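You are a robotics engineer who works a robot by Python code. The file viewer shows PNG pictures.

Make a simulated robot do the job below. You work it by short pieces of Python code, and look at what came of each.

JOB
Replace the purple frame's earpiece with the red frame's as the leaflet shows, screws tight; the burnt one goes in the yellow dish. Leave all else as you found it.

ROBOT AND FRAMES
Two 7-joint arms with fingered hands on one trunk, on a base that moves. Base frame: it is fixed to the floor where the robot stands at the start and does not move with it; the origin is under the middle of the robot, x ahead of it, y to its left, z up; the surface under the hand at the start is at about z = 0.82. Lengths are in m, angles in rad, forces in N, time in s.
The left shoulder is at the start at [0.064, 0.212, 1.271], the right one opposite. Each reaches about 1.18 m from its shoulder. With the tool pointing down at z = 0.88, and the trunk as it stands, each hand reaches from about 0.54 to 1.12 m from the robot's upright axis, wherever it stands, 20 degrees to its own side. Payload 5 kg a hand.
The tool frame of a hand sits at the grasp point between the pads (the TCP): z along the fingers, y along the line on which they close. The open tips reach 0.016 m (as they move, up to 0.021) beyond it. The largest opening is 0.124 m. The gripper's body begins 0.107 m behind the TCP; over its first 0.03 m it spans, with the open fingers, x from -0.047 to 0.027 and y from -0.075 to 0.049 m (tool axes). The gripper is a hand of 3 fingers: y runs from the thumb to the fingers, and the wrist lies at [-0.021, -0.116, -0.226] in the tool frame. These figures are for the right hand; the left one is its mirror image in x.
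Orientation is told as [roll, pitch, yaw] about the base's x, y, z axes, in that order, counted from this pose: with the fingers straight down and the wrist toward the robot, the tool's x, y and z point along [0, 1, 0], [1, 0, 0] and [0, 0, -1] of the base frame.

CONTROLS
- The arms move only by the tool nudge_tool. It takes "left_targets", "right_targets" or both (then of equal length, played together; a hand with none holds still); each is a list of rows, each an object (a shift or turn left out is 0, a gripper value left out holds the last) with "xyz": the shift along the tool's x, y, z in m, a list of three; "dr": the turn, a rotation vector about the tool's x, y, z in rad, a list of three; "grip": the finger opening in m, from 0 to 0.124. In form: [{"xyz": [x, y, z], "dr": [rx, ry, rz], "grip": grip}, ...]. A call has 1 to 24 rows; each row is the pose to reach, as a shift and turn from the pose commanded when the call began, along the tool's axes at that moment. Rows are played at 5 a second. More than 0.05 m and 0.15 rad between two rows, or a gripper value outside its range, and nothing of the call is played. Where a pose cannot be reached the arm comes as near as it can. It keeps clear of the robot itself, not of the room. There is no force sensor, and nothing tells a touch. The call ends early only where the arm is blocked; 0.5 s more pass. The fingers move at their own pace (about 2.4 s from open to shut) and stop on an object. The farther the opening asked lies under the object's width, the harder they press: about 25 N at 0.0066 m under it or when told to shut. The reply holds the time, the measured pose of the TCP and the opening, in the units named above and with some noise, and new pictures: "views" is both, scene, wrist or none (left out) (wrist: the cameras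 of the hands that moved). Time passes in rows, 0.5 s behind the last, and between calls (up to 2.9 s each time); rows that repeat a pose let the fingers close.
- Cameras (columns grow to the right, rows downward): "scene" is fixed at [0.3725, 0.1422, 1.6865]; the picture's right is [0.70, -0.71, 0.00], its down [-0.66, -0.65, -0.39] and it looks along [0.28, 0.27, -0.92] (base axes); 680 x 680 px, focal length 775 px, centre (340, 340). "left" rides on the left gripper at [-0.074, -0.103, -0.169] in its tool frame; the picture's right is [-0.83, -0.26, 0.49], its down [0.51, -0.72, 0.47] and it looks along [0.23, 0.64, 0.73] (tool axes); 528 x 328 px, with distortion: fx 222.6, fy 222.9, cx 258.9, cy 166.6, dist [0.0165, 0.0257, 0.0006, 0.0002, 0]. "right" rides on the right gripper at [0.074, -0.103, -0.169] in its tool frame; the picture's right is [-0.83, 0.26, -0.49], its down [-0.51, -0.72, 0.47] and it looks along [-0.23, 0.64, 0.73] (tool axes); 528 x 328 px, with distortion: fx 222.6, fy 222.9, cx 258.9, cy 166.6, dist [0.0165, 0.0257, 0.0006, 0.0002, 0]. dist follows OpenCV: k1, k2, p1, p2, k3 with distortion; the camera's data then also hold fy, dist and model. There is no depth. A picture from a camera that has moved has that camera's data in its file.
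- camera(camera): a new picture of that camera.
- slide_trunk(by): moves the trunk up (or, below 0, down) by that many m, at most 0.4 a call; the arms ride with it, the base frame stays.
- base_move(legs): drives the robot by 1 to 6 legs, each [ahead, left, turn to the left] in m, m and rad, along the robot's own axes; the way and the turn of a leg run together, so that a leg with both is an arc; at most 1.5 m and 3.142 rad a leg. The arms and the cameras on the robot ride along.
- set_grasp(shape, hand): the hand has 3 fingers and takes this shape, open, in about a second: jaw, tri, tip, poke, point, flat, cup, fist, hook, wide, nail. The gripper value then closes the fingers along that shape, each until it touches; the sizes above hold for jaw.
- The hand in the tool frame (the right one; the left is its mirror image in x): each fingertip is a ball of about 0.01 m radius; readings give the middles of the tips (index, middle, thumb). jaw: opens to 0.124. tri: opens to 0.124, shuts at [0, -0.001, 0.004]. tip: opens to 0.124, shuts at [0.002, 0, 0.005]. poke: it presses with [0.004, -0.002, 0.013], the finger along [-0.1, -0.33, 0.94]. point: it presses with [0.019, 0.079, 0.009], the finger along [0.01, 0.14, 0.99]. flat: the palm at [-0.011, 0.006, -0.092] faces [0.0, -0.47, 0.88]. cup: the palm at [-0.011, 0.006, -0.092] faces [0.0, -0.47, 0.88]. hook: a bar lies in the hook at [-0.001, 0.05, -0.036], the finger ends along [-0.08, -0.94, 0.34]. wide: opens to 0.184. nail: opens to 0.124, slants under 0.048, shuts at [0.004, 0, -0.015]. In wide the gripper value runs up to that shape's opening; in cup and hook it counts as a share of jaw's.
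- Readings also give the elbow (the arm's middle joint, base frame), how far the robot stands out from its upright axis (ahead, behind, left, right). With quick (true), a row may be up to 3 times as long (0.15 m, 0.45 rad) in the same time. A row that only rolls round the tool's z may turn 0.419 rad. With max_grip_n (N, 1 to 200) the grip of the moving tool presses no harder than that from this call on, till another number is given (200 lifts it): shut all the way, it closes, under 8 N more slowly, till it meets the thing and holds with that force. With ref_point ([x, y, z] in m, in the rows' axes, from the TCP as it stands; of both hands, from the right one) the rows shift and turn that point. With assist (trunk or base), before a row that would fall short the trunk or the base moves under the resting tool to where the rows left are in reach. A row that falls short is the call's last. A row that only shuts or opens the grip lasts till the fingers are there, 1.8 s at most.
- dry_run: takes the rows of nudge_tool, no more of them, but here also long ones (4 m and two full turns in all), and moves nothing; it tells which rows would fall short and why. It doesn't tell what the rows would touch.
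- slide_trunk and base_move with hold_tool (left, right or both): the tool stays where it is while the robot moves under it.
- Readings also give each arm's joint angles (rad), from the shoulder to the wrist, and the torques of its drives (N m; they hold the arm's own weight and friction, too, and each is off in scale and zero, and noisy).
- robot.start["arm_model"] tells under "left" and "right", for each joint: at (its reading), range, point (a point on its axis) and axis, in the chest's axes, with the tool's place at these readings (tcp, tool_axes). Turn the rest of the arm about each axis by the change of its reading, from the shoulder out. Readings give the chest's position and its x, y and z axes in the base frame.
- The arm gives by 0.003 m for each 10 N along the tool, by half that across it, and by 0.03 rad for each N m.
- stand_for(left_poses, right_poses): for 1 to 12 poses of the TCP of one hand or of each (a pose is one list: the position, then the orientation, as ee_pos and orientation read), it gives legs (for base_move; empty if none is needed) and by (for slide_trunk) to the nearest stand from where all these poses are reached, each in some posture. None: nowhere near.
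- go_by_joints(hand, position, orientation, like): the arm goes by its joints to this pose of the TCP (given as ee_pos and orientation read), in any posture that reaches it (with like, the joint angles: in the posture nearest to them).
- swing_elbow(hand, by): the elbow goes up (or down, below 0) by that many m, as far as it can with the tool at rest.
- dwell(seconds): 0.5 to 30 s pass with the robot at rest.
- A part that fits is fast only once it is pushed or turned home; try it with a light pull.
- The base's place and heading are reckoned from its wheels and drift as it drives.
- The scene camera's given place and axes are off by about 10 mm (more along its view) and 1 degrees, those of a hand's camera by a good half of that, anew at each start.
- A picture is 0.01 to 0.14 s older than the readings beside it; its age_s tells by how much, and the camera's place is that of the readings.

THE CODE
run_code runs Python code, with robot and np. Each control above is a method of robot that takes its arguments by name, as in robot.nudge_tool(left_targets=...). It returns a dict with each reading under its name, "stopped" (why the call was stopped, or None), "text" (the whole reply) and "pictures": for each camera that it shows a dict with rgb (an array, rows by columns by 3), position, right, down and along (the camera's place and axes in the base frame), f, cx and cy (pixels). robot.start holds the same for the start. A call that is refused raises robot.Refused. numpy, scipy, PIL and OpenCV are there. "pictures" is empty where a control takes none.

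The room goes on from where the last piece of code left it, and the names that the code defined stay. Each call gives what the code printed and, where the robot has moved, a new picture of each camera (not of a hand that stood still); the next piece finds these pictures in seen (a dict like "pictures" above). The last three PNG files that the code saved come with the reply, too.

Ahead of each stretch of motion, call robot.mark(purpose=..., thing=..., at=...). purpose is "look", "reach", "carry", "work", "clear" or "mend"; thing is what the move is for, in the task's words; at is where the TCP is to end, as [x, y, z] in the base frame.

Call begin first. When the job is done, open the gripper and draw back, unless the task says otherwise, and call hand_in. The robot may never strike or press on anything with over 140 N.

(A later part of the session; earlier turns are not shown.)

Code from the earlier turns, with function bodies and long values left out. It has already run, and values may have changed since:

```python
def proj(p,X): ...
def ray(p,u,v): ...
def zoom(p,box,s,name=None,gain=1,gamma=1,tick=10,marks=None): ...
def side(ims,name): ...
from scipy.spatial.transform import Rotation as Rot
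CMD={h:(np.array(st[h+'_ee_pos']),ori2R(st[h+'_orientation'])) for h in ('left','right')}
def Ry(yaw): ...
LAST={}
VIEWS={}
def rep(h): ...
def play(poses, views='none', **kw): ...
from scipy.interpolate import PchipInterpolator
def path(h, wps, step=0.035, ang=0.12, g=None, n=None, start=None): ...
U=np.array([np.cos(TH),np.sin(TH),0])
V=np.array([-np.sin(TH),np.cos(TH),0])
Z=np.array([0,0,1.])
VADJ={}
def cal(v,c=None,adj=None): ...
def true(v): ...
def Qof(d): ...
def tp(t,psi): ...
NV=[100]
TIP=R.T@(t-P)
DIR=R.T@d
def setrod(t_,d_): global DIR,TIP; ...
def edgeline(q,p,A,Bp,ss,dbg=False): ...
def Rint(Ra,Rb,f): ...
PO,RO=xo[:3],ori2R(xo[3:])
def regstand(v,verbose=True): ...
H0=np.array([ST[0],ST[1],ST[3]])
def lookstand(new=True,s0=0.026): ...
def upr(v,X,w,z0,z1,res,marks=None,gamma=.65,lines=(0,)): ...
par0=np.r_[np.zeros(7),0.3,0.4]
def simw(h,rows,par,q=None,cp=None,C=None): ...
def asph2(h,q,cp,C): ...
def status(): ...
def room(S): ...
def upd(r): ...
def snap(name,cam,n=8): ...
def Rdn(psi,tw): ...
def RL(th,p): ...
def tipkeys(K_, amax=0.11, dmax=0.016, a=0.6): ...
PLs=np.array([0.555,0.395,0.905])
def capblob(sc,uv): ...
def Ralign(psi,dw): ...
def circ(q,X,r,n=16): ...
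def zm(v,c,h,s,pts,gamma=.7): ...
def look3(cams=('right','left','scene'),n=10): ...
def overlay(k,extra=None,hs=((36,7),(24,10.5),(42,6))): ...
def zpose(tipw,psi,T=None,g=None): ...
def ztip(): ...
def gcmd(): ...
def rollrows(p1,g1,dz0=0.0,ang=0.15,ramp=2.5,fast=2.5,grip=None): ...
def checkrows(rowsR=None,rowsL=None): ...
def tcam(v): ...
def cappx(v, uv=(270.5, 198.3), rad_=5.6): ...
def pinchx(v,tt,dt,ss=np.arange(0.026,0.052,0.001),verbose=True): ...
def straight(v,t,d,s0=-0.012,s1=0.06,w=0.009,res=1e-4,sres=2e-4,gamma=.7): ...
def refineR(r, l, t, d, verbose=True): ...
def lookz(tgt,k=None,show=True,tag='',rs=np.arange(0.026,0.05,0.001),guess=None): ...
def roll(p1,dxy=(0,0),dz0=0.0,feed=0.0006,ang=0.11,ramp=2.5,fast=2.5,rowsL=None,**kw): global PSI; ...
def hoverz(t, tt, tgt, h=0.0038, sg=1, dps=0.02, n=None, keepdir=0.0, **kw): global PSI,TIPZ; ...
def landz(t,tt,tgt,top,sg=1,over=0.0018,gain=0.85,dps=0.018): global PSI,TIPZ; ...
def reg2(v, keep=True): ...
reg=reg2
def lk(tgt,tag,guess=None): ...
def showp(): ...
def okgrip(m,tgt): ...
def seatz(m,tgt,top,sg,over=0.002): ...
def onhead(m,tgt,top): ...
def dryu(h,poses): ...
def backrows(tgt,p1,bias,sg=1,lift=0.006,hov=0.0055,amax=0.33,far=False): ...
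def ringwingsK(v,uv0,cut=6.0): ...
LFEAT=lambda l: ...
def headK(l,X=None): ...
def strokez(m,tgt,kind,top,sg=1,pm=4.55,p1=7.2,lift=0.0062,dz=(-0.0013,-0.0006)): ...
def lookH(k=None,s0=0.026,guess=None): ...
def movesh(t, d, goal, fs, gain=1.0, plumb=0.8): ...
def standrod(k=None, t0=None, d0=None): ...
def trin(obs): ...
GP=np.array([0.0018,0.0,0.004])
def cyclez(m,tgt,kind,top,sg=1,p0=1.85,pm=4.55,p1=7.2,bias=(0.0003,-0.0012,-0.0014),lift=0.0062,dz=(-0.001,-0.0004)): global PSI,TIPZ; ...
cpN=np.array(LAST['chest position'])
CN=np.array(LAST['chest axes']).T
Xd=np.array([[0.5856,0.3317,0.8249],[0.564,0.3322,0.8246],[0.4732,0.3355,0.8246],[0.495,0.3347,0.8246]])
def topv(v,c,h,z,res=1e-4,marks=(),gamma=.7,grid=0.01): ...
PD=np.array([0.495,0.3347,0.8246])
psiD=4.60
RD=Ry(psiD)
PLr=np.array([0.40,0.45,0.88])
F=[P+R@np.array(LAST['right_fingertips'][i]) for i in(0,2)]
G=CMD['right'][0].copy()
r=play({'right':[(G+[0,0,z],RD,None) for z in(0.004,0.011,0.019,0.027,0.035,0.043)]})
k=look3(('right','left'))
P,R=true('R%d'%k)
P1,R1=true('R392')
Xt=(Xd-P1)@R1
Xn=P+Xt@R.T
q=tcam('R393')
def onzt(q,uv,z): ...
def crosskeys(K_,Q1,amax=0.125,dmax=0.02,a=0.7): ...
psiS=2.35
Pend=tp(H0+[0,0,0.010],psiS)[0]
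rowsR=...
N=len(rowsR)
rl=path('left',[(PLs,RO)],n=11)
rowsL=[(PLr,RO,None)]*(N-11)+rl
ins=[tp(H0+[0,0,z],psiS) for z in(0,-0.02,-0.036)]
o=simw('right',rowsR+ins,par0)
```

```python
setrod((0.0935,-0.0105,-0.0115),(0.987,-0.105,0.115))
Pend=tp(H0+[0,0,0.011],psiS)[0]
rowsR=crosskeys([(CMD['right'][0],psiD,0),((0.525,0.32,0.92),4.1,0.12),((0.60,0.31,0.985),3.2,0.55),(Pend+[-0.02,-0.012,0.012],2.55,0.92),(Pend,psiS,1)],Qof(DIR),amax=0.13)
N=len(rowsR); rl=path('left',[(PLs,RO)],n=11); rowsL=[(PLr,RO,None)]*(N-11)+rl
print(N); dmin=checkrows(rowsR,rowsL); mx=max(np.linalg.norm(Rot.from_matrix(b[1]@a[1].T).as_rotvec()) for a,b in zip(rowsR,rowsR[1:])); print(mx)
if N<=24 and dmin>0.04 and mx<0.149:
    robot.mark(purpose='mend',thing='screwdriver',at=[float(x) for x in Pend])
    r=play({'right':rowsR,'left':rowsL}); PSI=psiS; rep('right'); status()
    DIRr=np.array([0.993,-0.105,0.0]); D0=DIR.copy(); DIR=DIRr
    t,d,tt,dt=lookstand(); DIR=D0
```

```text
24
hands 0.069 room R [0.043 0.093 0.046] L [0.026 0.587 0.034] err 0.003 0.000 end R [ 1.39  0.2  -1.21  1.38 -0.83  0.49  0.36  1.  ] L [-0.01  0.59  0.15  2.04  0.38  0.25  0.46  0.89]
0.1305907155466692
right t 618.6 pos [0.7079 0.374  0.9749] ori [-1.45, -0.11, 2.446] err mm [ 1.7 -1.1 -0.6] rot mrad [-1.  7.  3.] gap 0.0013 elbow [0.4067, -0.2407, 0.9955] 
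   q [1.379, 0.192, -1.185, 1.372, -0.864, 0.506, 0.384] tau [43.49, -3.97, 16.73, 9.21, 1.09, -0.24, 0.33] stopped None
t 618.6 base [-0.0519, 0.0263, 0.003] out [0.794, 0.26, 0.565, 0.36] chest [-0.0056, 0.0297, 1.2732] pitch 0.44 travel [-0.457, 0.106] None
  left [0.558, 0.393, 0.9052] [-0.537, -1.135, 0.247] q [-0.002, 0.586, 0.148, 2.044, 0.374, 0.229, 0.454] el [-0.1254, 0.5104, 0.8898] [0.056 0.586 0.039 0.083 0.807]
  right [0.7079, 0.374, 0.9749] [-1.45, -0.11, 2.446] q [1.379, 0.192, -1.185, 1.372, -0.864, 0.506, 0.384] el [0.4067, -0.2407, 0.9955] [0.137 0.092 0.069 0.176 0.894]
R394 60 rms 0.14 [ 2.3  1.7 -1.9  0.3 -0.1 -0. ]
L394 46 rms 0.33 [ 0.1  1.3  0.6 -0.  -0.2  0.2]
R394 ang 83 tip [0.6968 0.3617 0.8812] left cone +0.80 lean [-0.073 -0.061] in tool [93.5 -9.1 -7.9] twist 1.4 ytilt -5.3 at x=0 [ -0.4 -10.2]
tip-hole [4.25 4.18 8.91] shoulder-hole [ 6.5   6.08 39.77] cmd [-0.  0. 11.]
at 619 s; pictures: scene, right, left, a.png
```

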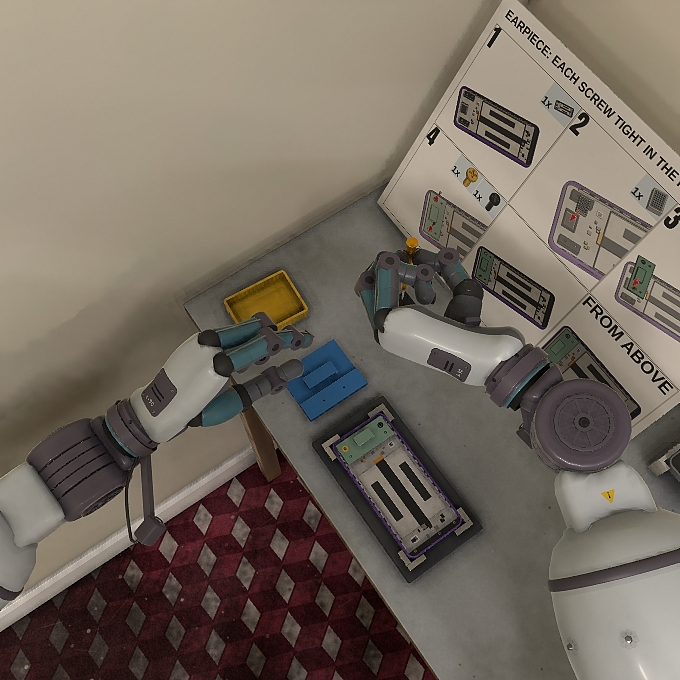

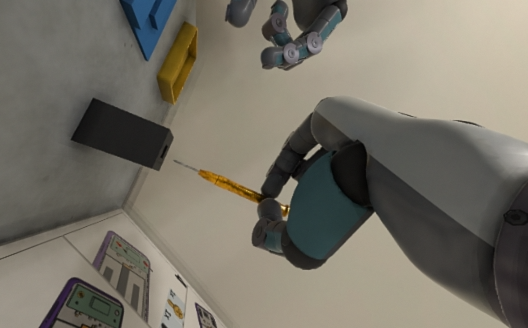

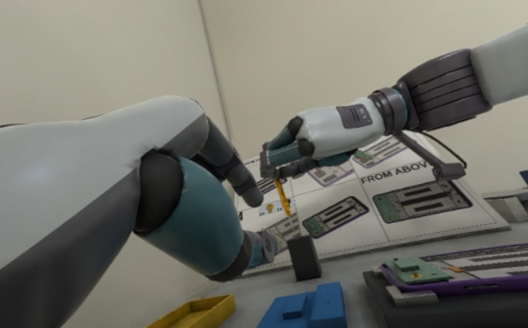

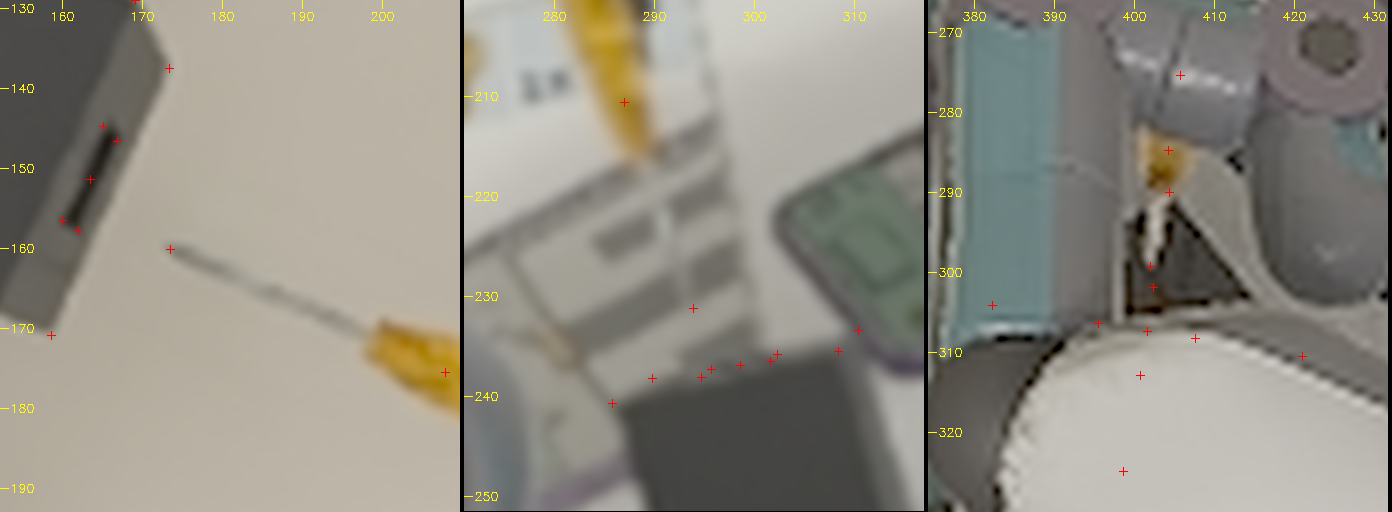

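```python
def slidein(t,d,depths,first=None):
    # keep the driver's axis through the hole's middle while the tip goes to these depths
    P0,R0_=CMD['right']; return [(P0+(H0+d*(z/-d[2]))-t,R0_,None) for z in depths]
rows=slidein(t,d,(-0.006,0.002,0.011,0.019,0.0225)); rows[0]=(rows[0][0]*0.85+CMD['right'][0]*0.15,)+rows[0][1:]
setrod(tt,dt); r=play({'right':rows}); rep('right')
t,d,tt,dt=lookstand(); print('axis at rim',np.round((t-d*((t-H0)[2]/d[2])-H0)*1e3,2))
```

```text
right t 620.1 pos [0.7023 0.3676 0.9433] ori [-1.45, -0.11, 2.444] err mm [ 2.  -2.  -0.8] rot mrad [-1.  7.  1.] gap 0.0013 elbow [0.3956, -0.2376, 0.9768] 
   q [1.328, 0.192, -1.168, 1.354, -0.86, 0.527, 0.326] tau [41.97, -4.53, 15.35, 8.99, 1.22, 0.16, 0.22] stopped None
R395 58 rms 0.16 [ 2.9  3.5 -0.9  0.3 -0.4 -0.1]
L395 46 rms 0.41 [-0.   1.4  0.5  0.  -0.1  0.2]
R395 ang 83 tip [0.6922 0.3557 0.8503] left cone +0.60 lean [-0.075 -0.071] in tool [93.7 -9.8 -9.1] twist 0.9 ytilt -5.6 at x=0 [ -0.7 -10.5]
tip-hole [ -0.28  -1.88 -22.  ] shoulder-hole [2.04 0.32 8.83] cmd [ -4.68  -1.87 -20.73]
axis at rim [ 1.37 -0.31  0.  ]
at 620 s; pictures: scene, right, a.png
```

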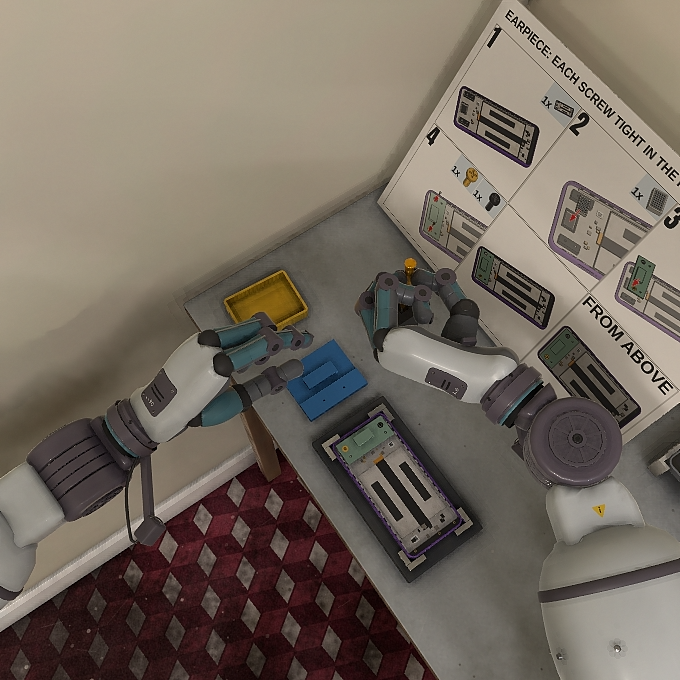

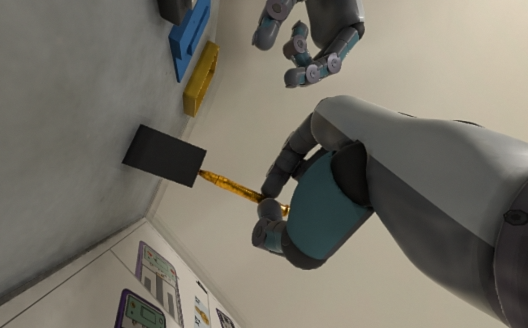

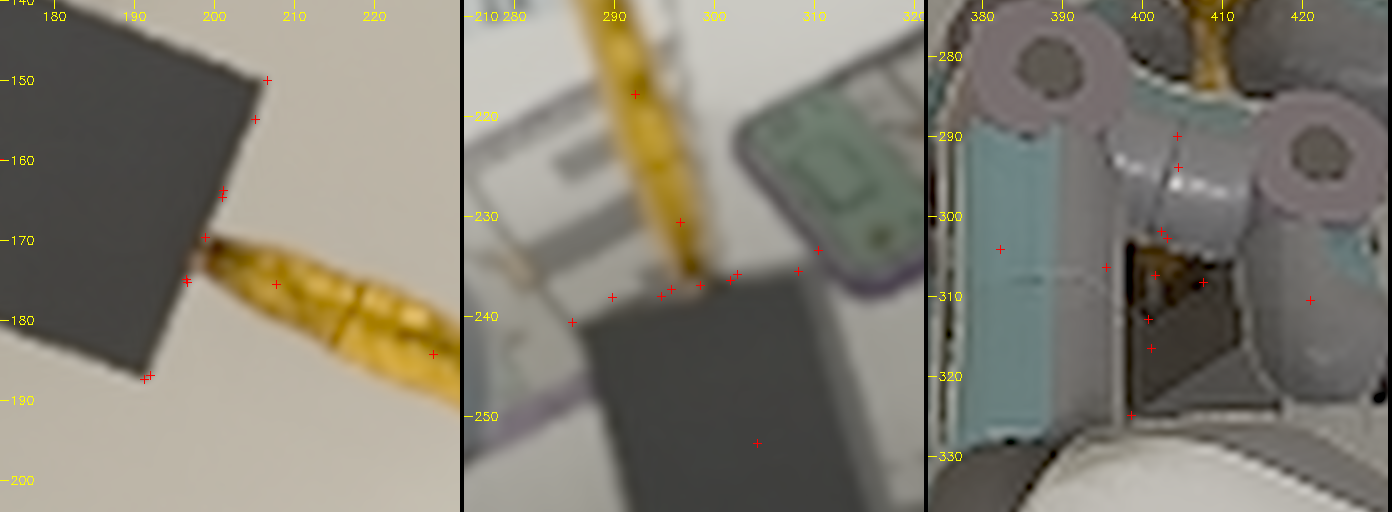

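```python
rows=slidein(t,d,(0.0245,0.029,0.0335,0.0368)); setrod(tt,dt); r=play({'right':rows}); rep('right')
t,d,tt,dt=lookstand(s0=0.042); print('axis at rim',np.round((t-d*((t-H0)[2]/d[2])-H0)*1e3,2))
```

```text
right t 621.1 pos [0.6991 0.3688 0.9318] ori [-1.451, -0.108, 2.443] err mm [ 1.3 -0.   2.5] rot mrad [-1.  5. -0.] gap 0.0011 elbow [0.3881, -0.2352, 0.9661] 
   q [1.307, 0.187, -1.162, 1.344, -0.86, 0.534, 0.302] tau [38.59, -4.12, 13.61, 7.58, 0.87, 0.26, 0.29] stopped None
R396 32 rms 0.31 [ 2.6  3.5 -1.3  0.1 -0.2  0. ]
L396 46 rms 0.57 [-0.   1.3  0.5  0.  -0.   0.2]
R396 ang 83 tip [0.6896 0.3556 0.8392] left cone +7.70 lean [-0.067 -0.08 ] in tool [ 92.3 -11.1  -9.2] twist 0.7 ytilt -6.2 at x=0 [ -1.  -10.4]
tip-hole [ -2.87  -1.97 -33.13] shoulder-hole [-0.81  0.52 -2.3 ] cmd [ -7.38  -4.03 -35.62]
axis at rim [-0.65  0.71  0.  ]
at 621 s; pictures: scene, right, a.png
```

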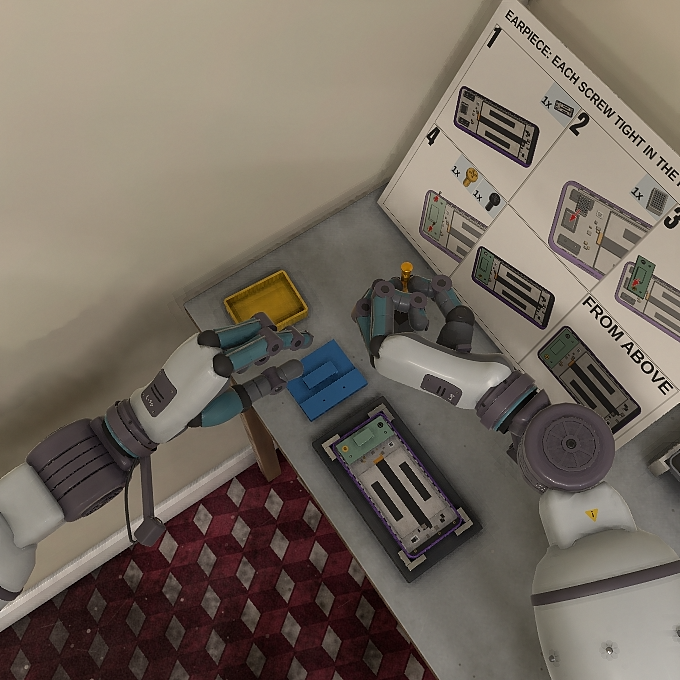

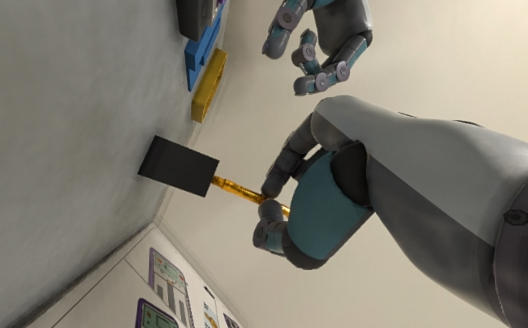

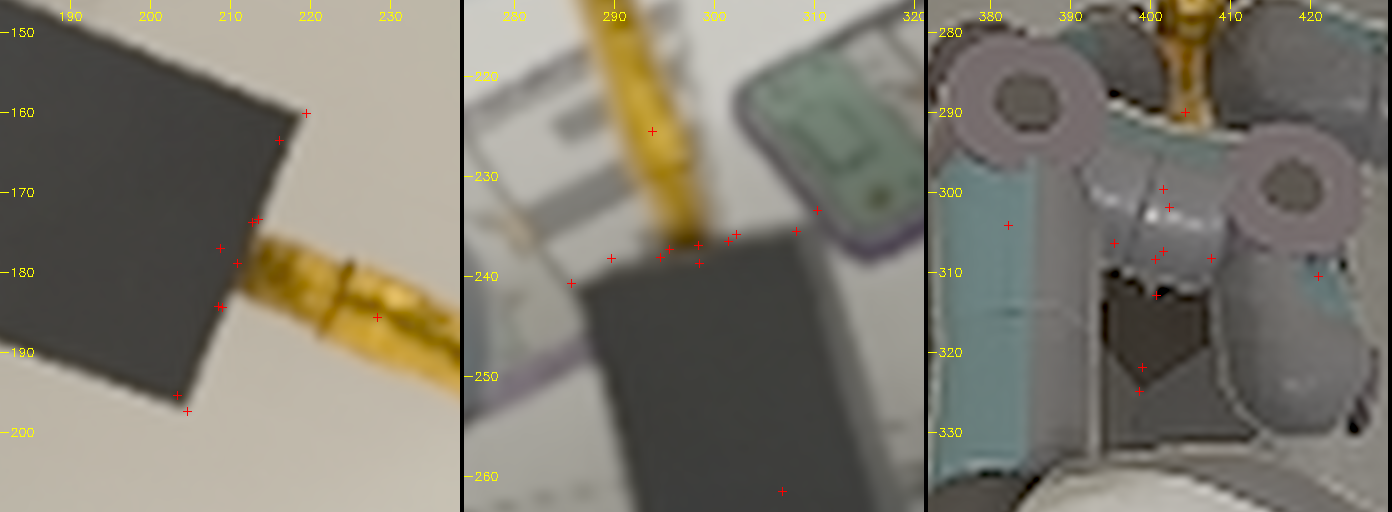

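```python
P0,R0_=CMD['right']; s_=np.array([0.0005,-0.0016,0])
rows=[(P0+[0,0,0.003],R0_,None),(P0+s_+[0,0,0.004],R0_,None),(P0+s_+[0,0,0.003],R0_,None)]
r=play({'right':rows}); rep('right')
t,d,tt,dt=lookstand(s0=0.042); print('axis at rim',np.round((t-d*((t-H0)[2]/d[2])-H0)*1e3,2))
k=NV[0]+100; side([upr('R%d'%k,H0,0.018,-0.006,0.03,6e-5,lines=(-0.00535,0,0.00535)),upr('L%d'%k,H0,0.018,-0.006,0.03,6e-5,lines=(-0.00535,0,0.00535))],'b.png')
```

```text
right t 622.0 pos [0.6992 0.3652 0.9321] ori [-1.45, -0.109, 2.446] err mm [ 0.9 -2.  -0.2] rot mrad [-1.  6.  3.] gap 0.0011 elbow [0.3867, -0.2393, 0.9689] 
   q [1.309, 0.192, -1.162, 1.351, -0.86, 0.534, 0.305] tau [41.09, -4.55, 16.08, 10.43, 1.32, 0.2, 0.27] stopped None
R397 30 rms 0.33 [ 3.1  4.  -1.8  0.1 -0.1  0. ]
L397 46 rms 0.52 [-0.   1.3  0.5  0.  -0.1  0.2]
R397 ang 83 tip [0.6885 0.3553 0.8272] left cone +20.00 lean [-0.077 -0.051] in tool [104.6  -9.8  -7. ] twist 1.8 ytilt -4.7 at x=0 [ -1.2 -10.2]
tip-hole [ -4.01  -2.3  -45.11] shoulder-hole [ -1.62  -0.74 -14.24] cmd [ -6.88  -5.63 -32.62]
axis at rim [-0.52 -0.01  0.  ]
at 622 s; pictures: scene, right, a.png, b.png
```

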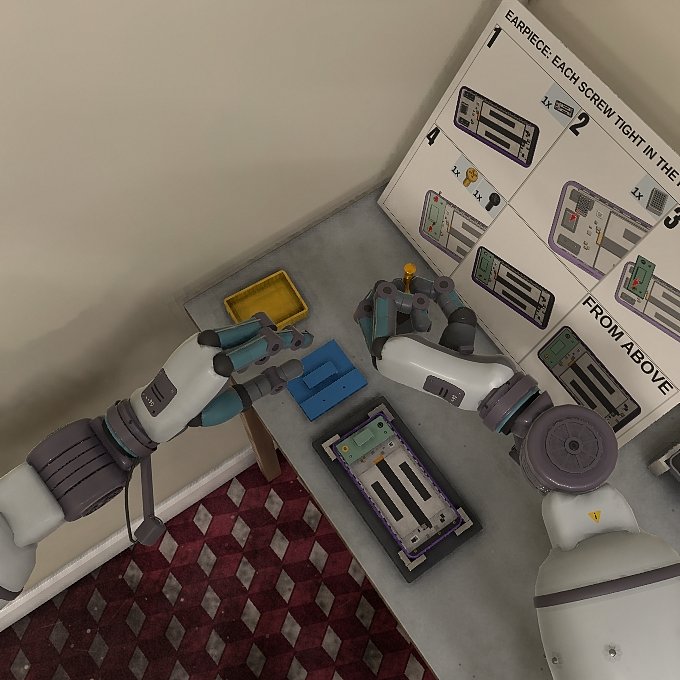

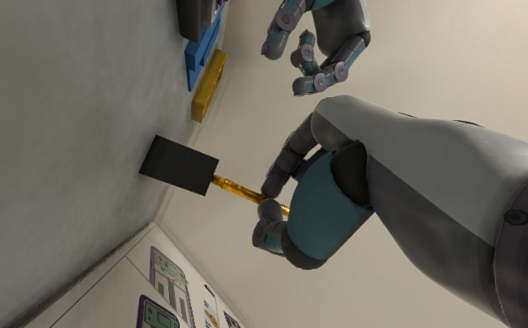

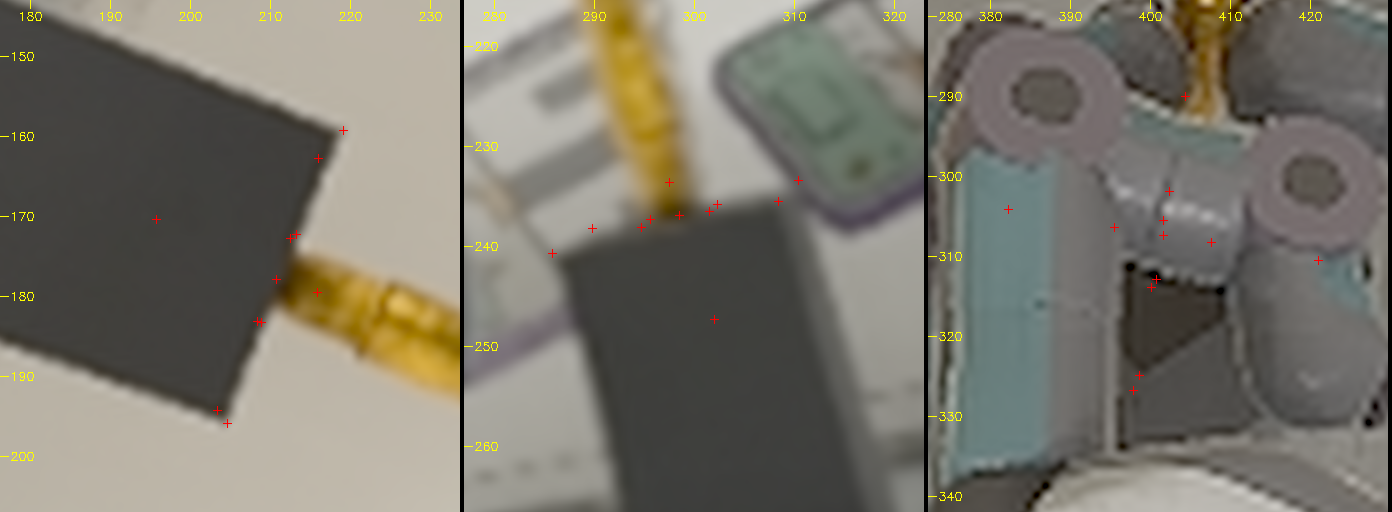

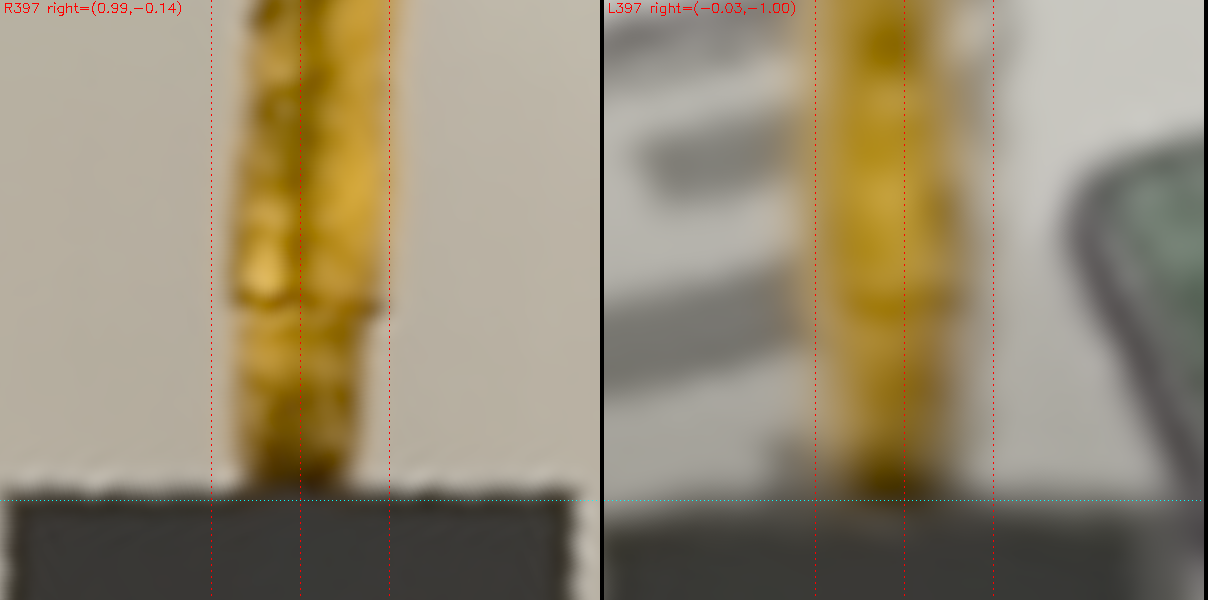

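```python
P0,R0_=CMD['right']; s_=np.array([0.0,-0.0004,0]); dd=np.array([-0.07,-0.04,-1])
rows=[(P0+s_+dd*z,R0_,None) for z in(0.001,0.0025,0.004)]
r=play({'right':rows}); rep('right')
def rimlook():
    k=look3(('right','left'),10); r_,l_='R%d'%k,'L%d'%k; VADJ[r_]=VADJ['R397'].copy(); VADJ[l_]=VADJ['L397'].copy(); regstand(r_); 
    side([upr(r_,H0,0.018,-0.006,0.03,6e-5,lines=(-0.00535,0,0.00535)),upr(l_,H0,0.018,-0.006,0.03,6e-5,lines=(-0.00535,0,0.00535))],'b.png')
rimlook()
```

```text
right t 622.8 pos [0.6998 0.3672 0.9303] ori [-1.451, -0.109, 2.447] err mm [1.8 0.5 2. ] rot mrad [-1.  5.  4.] gap 0.0011 elbow [0.3891, -0.2382, 0.9657] 
   q [1.306, 0.19, -1.161, 1.347, -0.859, 0.538, 0.3] tau [38.23, -3.37, 12.82, 8.88, 0.93, 0.11, 0.48] stopped None
R398 32 rms 0.62 [ 2.5  2.9 -0.8  0.1 -0.1  0. ]
at 623 s; pictures: scene, b.png
```

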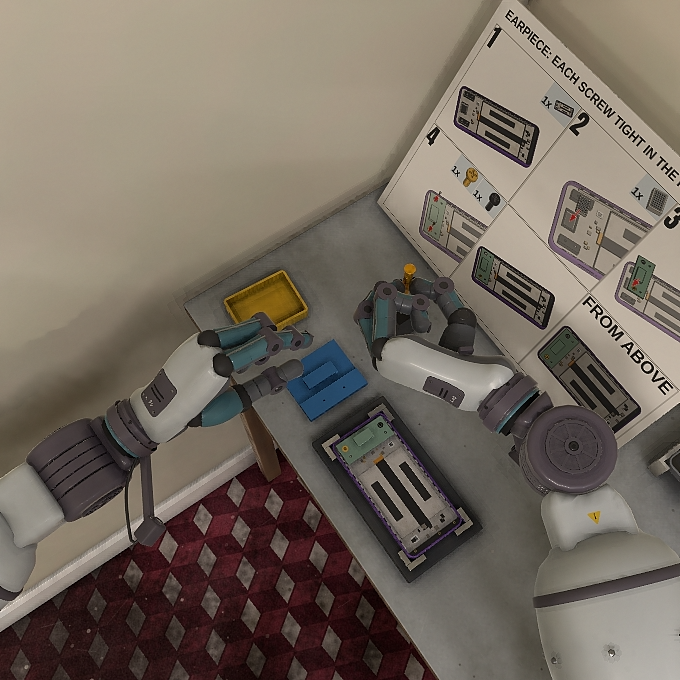

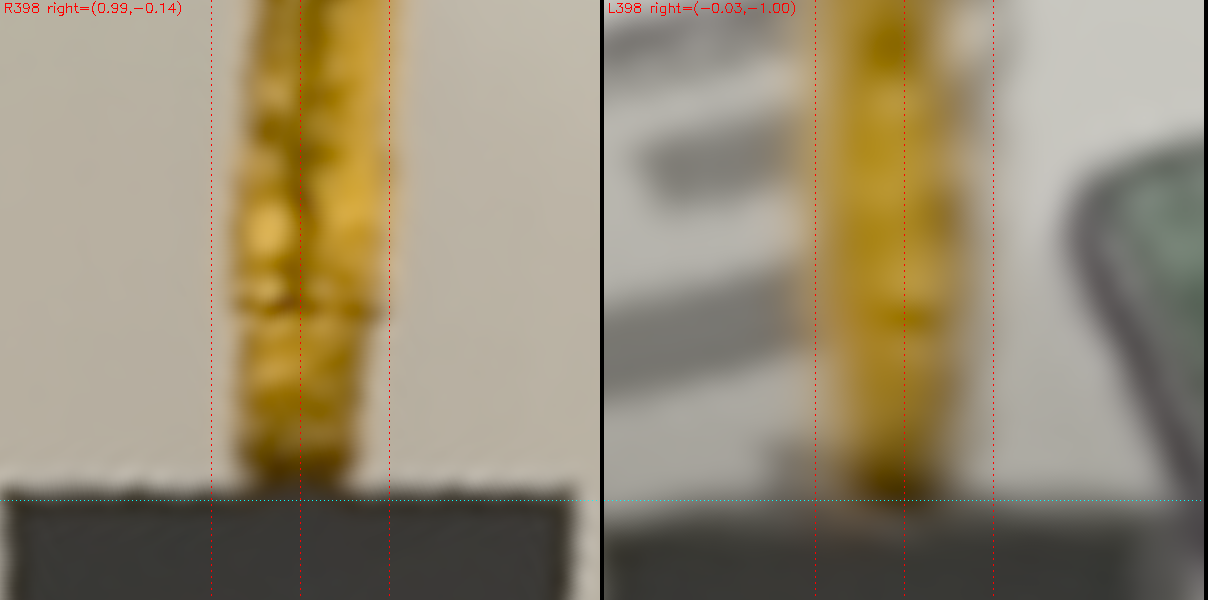

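```python
P0,R0_=CMD['right']
r=play({'right':[(P0+[0,0,0.0022],R0_,0.03)]*3},max_grip_n=6); rep('right')
upd(robot.set_grasp(shape='tip',hand='right')); print(LAST['right_fingertips'])
rimlook(); k=NV[0]+100; snap('S%d'%k,'scene',10)
side([upr('R%d'%k,H0,0.03,-0.01,0.095,1.5e-4,lines=(0,)),upr('L%d'%k,H0,0.03,-0.01,0.095,1.5e-4,lines=(0,)),zoom(VIEWS['S%d'%k],(370,240,450,330),7,gamma=.7)],'a.png')
```

```text
right t 623.9 pos [0.6998 0.3673 0.93  ] ori [-1.449, -0.11, 2.446] err mm [ 1.8  0.6 -0.5] rot mrad [-1.  7.  3.] gap 0.0195 elbow [0.3891, -0.2382, 0.9657] 
   q [1.307, 0.192, -1.162, 1.349, -0.859, 0.534, 0.302] tau [40.56, -4.82, 15.98, 10.43, 1.13, -0.07, 0.28] stopped None
[[0.0, 0.0697, 0.0035], [-0.0128, -0.004, -0.0573], [0.0006, -0.0724, 0.0019]]
R399 32 rms 0.38 [ 2.3  3.2 -1.1  0.1 -0.2  0. ]
at 631 s; pictures: scene, right, b.png, a.png
```

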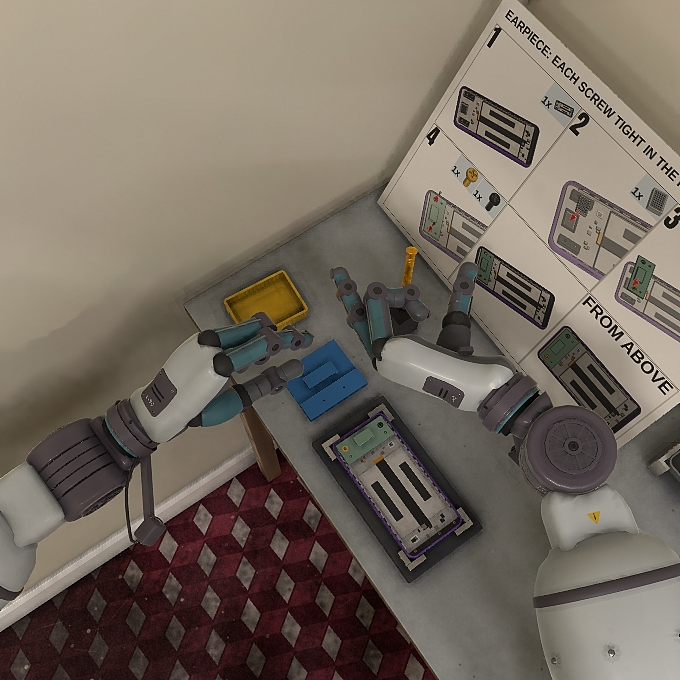

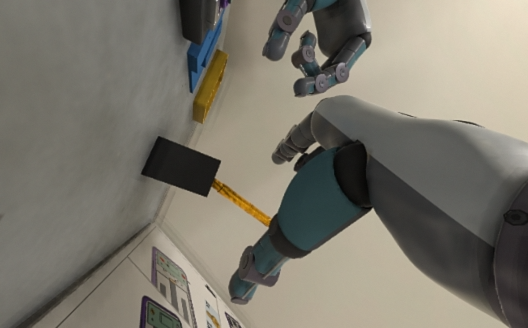

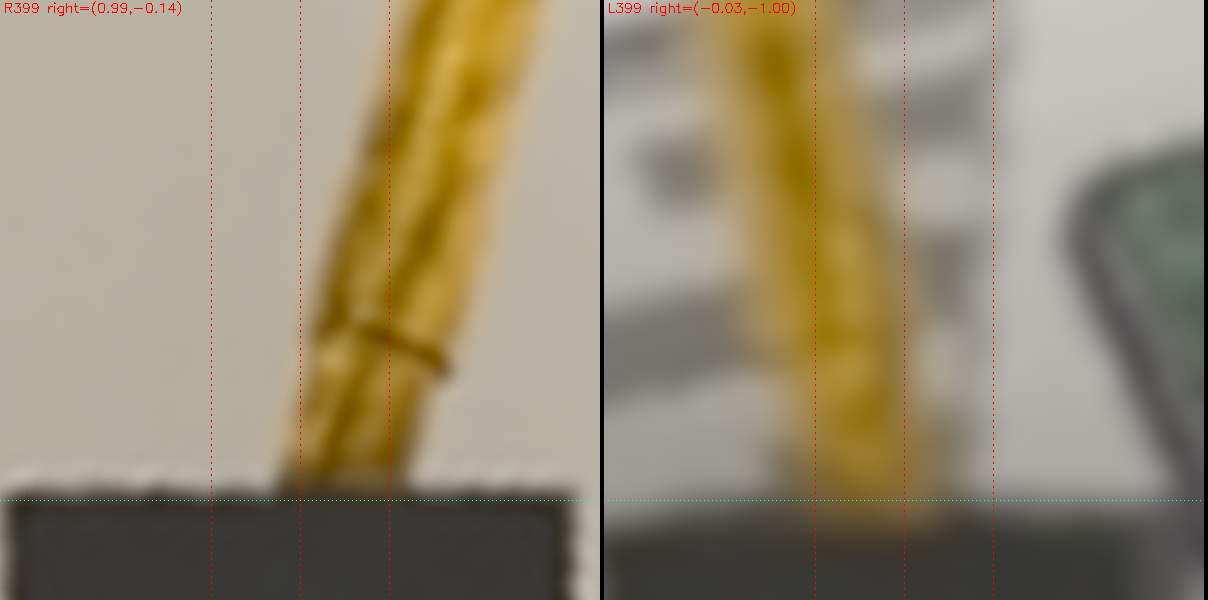

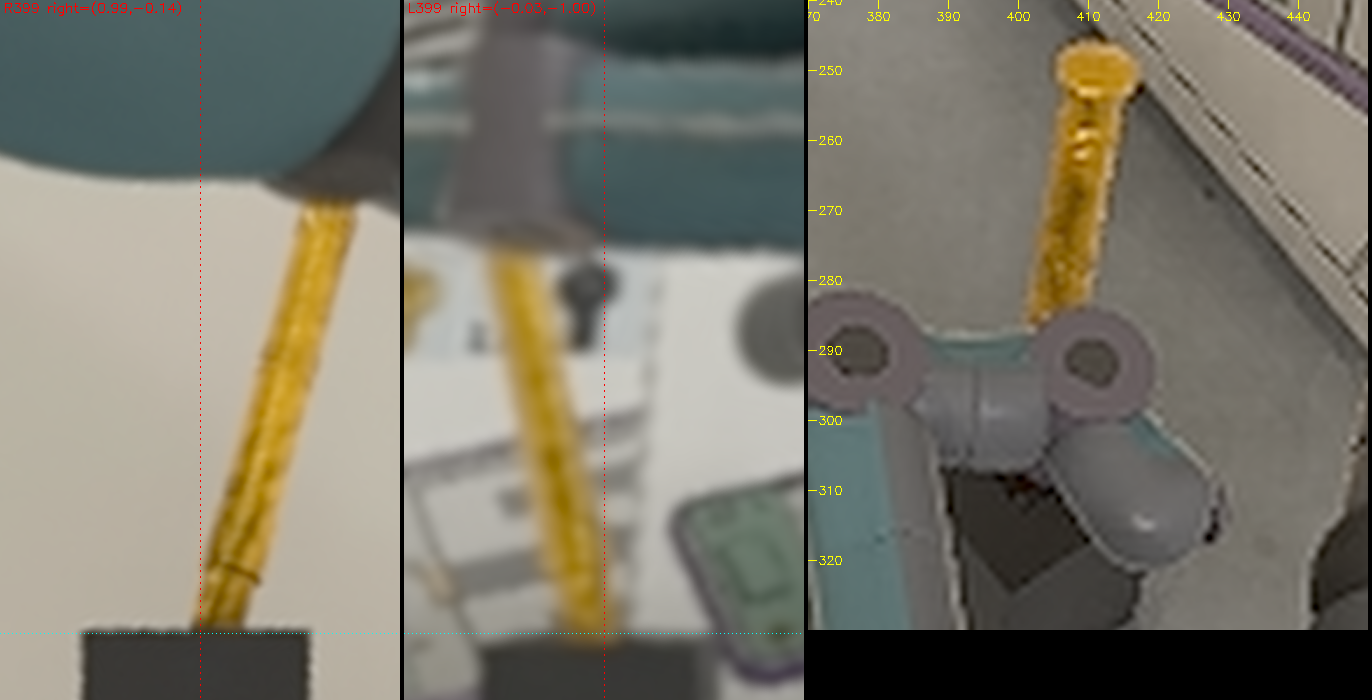

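```python
VADJ['S399']=np.zeros(6); qs=cal('S399'); Lb=np.array([0.804,0.498,0.82])
for uv in((378,203),(500,0)):
    d_=ray(qs,*uv); X=qs['position']+d_*((Lb-qs['position'])@V)/(d_@V); print(np.round(X,3),round((X-Lb)@U,3))
LT=X; nl=np.cross(V,LT-Lb); nl/=np.linalg.norm(nl); nl*=-np.sign(nl@U); print('leaflet normal',nl)
def leafd(S): return ((S[:,:3]-Lb)@nl-S[:,3]).min()
def fitrod(k,t,d,spec):
    for it in range(4):
        pl=[edgeline(cal(c+'%d'%k),VIEWS[c+'%d'%k],t,t-d,np.arange(a,b,0.001)) for c,a,b in spec]; res=[]
        def fit(s):
            X=t-s*d; A=np.array([p[0] for p in pl]+[d]); b=np.array([p[1] for p in pl]+[d@X]); Y=np.linalg.lstsq(A,b,rcond=None)[0]; res.append([p[0]@Y-p[1] for p in pl]); return Y
        a=fit(0.05); b=fit(0.085); d=(a-b)/np.linalg.norm(a-b); t=a+0.05*d
    print('res',np.round(np.array(res)*1e3,1).tolist()); return t,d
d=np.array([-0.268,-0.187,-0.945]); t=H0+[0.0026,0.0022,0]+0.0297*d
t,d=fitrod(399,t,d,[('R',0.042,0.09),('L',0.042,0.082),('S',0.075,0.105)]); print(np.round((t-H0)*1e3,1),np.round(d,3),proj(qs,t-0.1125*d)); tL,dL=t.copy(),d.copy()
qnow=np.array(LAST['right_joint angles'])
for psi in (1.2,1.5,1.85,2.1):
  for fr in (1.0,0.7):
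    dd=d*fr+(1-fr)*-Z; dd/=np.linalg.norm(dd); R_=Ralign(psi,dd); T=t-0.086*d-R_@GP
    rows=path('right',[(T-0.025*dd,R_)]); rows+=[(T,R_,None)]; o=simw('right',rows,par0); S=asph2('right',o[-1,:7],cpN,CN); print(psi,fr,np.round(o[-1],2),'leaf %.3f'%leafd(S),room(S)[:3])
```

```text
[0.806 0.498 0.813] 0.002
[0.947 0.473 1.07 ] 0.145
leaflet normal [-0.8514  0.1505  0.5025]
res [[0.1, 0.1, -0.1], [-0.0, -0.1, 0.1]]
[ -5.5  -3.2 -28. ] [-0.28  -0.184 -0.942] [411.5089 250.3713]
1.2 1.0 [ 2.18 -0.38 -2.48  0.68 -0.26  0.94  2.6   1.31  0.  ] leaf 0.095 [0.075 0.322 0.105]
1.2 0.7 [ 2.27 -0.35 -2.52  0.86 -0.17  0.74  2.54  1.35  0.  ] leaf 0.104 [0.079 0.322 0.108]
1.5 1.0 [ 1.7  -0.4  -2.29  0.03 -0.46  1.66  2.09  1.12  0.31] leaf -0.028 [ 0.209  0.317 -0.015]
1.5 0.7 [ 2.1  -0.32 -2.27  0.64 -0.37  1.01  2.28  1.28  0.  ] leaf 0.101 [0.08  0.322 0.11 ]
1.85 1.0 [ 1.96 -0.32 -2.    0.33 -0.54  1.45  2.    1.21  0.08] leaf 0.047 [0.134 0.322 0.129]
1.85 0.7 [ 1.94 -0.34 -2.01  0.31 -0.55  1.38  1.94  1.2   0.09] leaf 0.045 [0.126 0.322 0.112]
2.1 1.0 [ 1.94 -0.31 -1.86  0.33 -0.62  1.58  1.81  1.21  0.08] leaf 0.049 [0.147 0.322 0.143]
2.1 0.7 [ 1.93 -0.32 -1.88  0.28 -0.63  1.54  1.74  1.21  0.1 ] leaf 0.038 [0.153 0.322 0.129]
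at 631 s; pictures: none, as the robot has not moved
```

```python
psiG=1.25; RG=Ralign(psiG,dL); sG=0.085; TG=tL-sG*dL-RG@GP; biasG=np.array([0.001,0,-0.0015])
Hov=TG-0.018*dL-biasG; P0,R0_=CMD['right']
rows=path('right',[(Hov+[0,0,0.004],Rint(R0_,RG,0.6)),(Hov,RG)],ang=0.13); N=len(rows)
rows=[(p,R_,(None if i<N-9 else 0.032)) for i,(p,R_,g) in enumerate(rows)]
print(N,Hov); checkrows(rows); o=simw('right',rows,par0); print(np.round(o[::2],2)); print(min(leafd(asph2('right',x[:7],cpN,CN)) for x in o)); print(dryu('right',rows[1::2]+[(TG,RG)]))
# driver's top part in the tool frame along the way
print(np.round([R_.T@(tL-0.1125*dL-p) for p,R_,g in rows[::2]],3))
```

```text
19 [0.7176 0.3734 0.9462]
hands 0.055 room R [0.072 0.076 0.03 ] L [0.055 0.585 0.036] err 0.000 0.000 end R [ 2.18 -0.39 -2.48  0.61 -0.22  1.    2.53  1.31] L [0.   0.59 0.15 2.04 0.37 0.23 0.45 0.89]
[[ 1.35  0.21 -1.22  1.38 -0.88  0.46  0.41  0.98  0.  ]
 [ 1.5   0.24 -1.41  1.43 -0.89  0.28  0.72  1.04  0.  ]
 [ 1.76  0.22 -1.7   1.46 -0.83  0.08  1.09  1.14  0.  ]
 [ 2.02  0.13 -1.99  1.45 -0.63 -0.02  1.37  1.26  0.  ]
 [ 2.21  0.01 -2.18  1.4  -0.4   0.01  1.58  1.34  0.  ]
 [ 2.32 -0.12 -2.32  1.31 -0.21  0.14  1.79  1.39  0.  ]
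 [ 2.37 -0.23 -2.43  1.17 -0.1   0.34  2.    1.4   0.  ]
 [ 2.35 -0.31 -2.5   1.01 -0.08  0.57  2.21  1.39  0.  ]
 [ 2.28 -0.36 -2.51  0.82 -0.13  0.8   2.39  1.35  0.  ]
 [ 2.18 -0.39 -2.48  0.61 -0.22  1.    2.53  1.31  0.  ]]
0.09138684023824474
every row is in reach
[[-0.022 -0.006  0.015]
 [-0.018 -0.002  0.01 ]
 [-0.013  0.     0.005]
 [-0.007  0.002  0.002]
 [-0.003  0.002  0.001]
 [-0.001  0.002  0.001]
 [-0.001  0.002  0.   ]
 [-0.001  0.002 -0.001]
 [-0.     0.001 -0.003]
 [ 0.001  0.001 -0.004]]
at 633 s; pictures: scene
```

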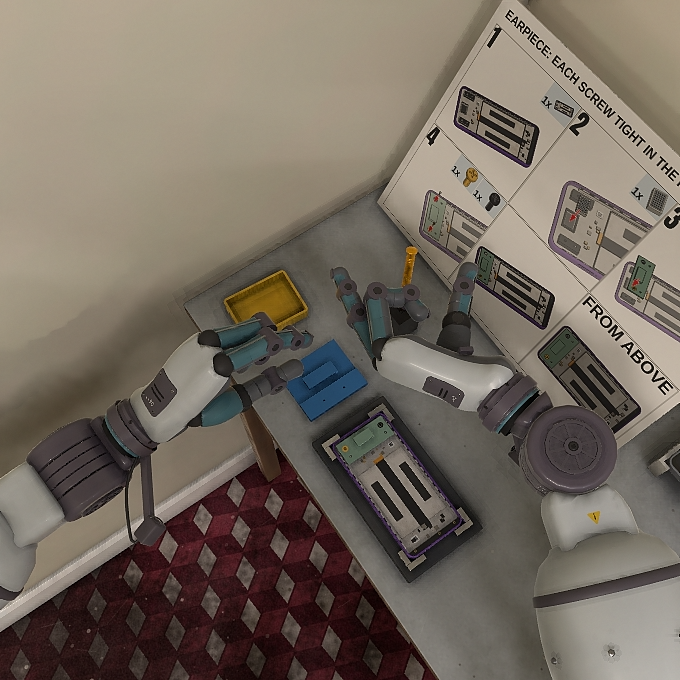

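```python
Hov=TG-biasG
rows=path('right',[(Hov+[0,0,0.008],Rint(R0_,RG,0.6)),(Hov,RG)],ang=0.13); N=len(rows)
rows=[(p,R_,(None if i<N-11 else 0.03)) for i,(p,R_,g) in enumerate(rows)]
robot.mark(purpose='reach',thing='screwdriver',at=[float(x) for x in TG])
r=play({'right':rows},max_grip_n=30); PSI=psiG; rep('right'); print(LAST['right_fingertips']); status()
t,d,tt,dt=standrod(t0=tL,d0=dL)
```

```text
right t 637.1 pos [0.7143 0.37   0.9284] ori [0.224, 0.268, 1.277] err mm [ 1.7 -0.1 -0.9] rot mrad [-0.  7. -4.] gap 0.0307 elbow [0.4574, 0.0034, 1.2803] 
   q [2.105, -0.33, -2.25, 0.635, -0.531, 1.011, 2.627] tau [50.79, 3.51, 9.3, -10.93, 1.59, -0.23, 0.15] stopped None
[[0.0014, 0.0251, 0.005], [-0.0122, -0.0038, -0.0559], [0.0, -0.0264, 0.0028]]
t 637.1 base [-0.0519, 0.0263, 0.003] out [0.887, 0.26, 0.565, 0.295] chest [-0.0059, 0.0312, 1.2711] pitch 0.44 travel [-0.457, 0.106] None
  left [0.5566, 0.3935, 0.9041] [-0.537, -1.135, 0.247] q [0.0, 0.586, 0.148, 2.042, 0.37, 0.229, 0.456] el [-0.1254, 0.5104, 0.8898] [0.055 0.586 0.039 0.082 0.807]
  right [0.7143, 0.37, 0.9284] [0.224, 0.268, 1.277] q [2.105, -0.33, -2.25, 0.635, -0.531, 1.011, 2.627] el [0.4574, 0.0034, 1.2803] [0.076 0.322 0.105 0.171 0.93 ]
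400 tip-hole [ -3.7  -2.6 -28.7] lean [-0.256 -0.174] tool tip [ 0.1  1.  90.5] at pinch [ 2.34 -0.67] res [[-0.0, -0.3, 0.3], [-0.0, -0.3, 0.0]] [0.5 0.5 0.6]
at 637 s; pictures: scene, right, a.png
```

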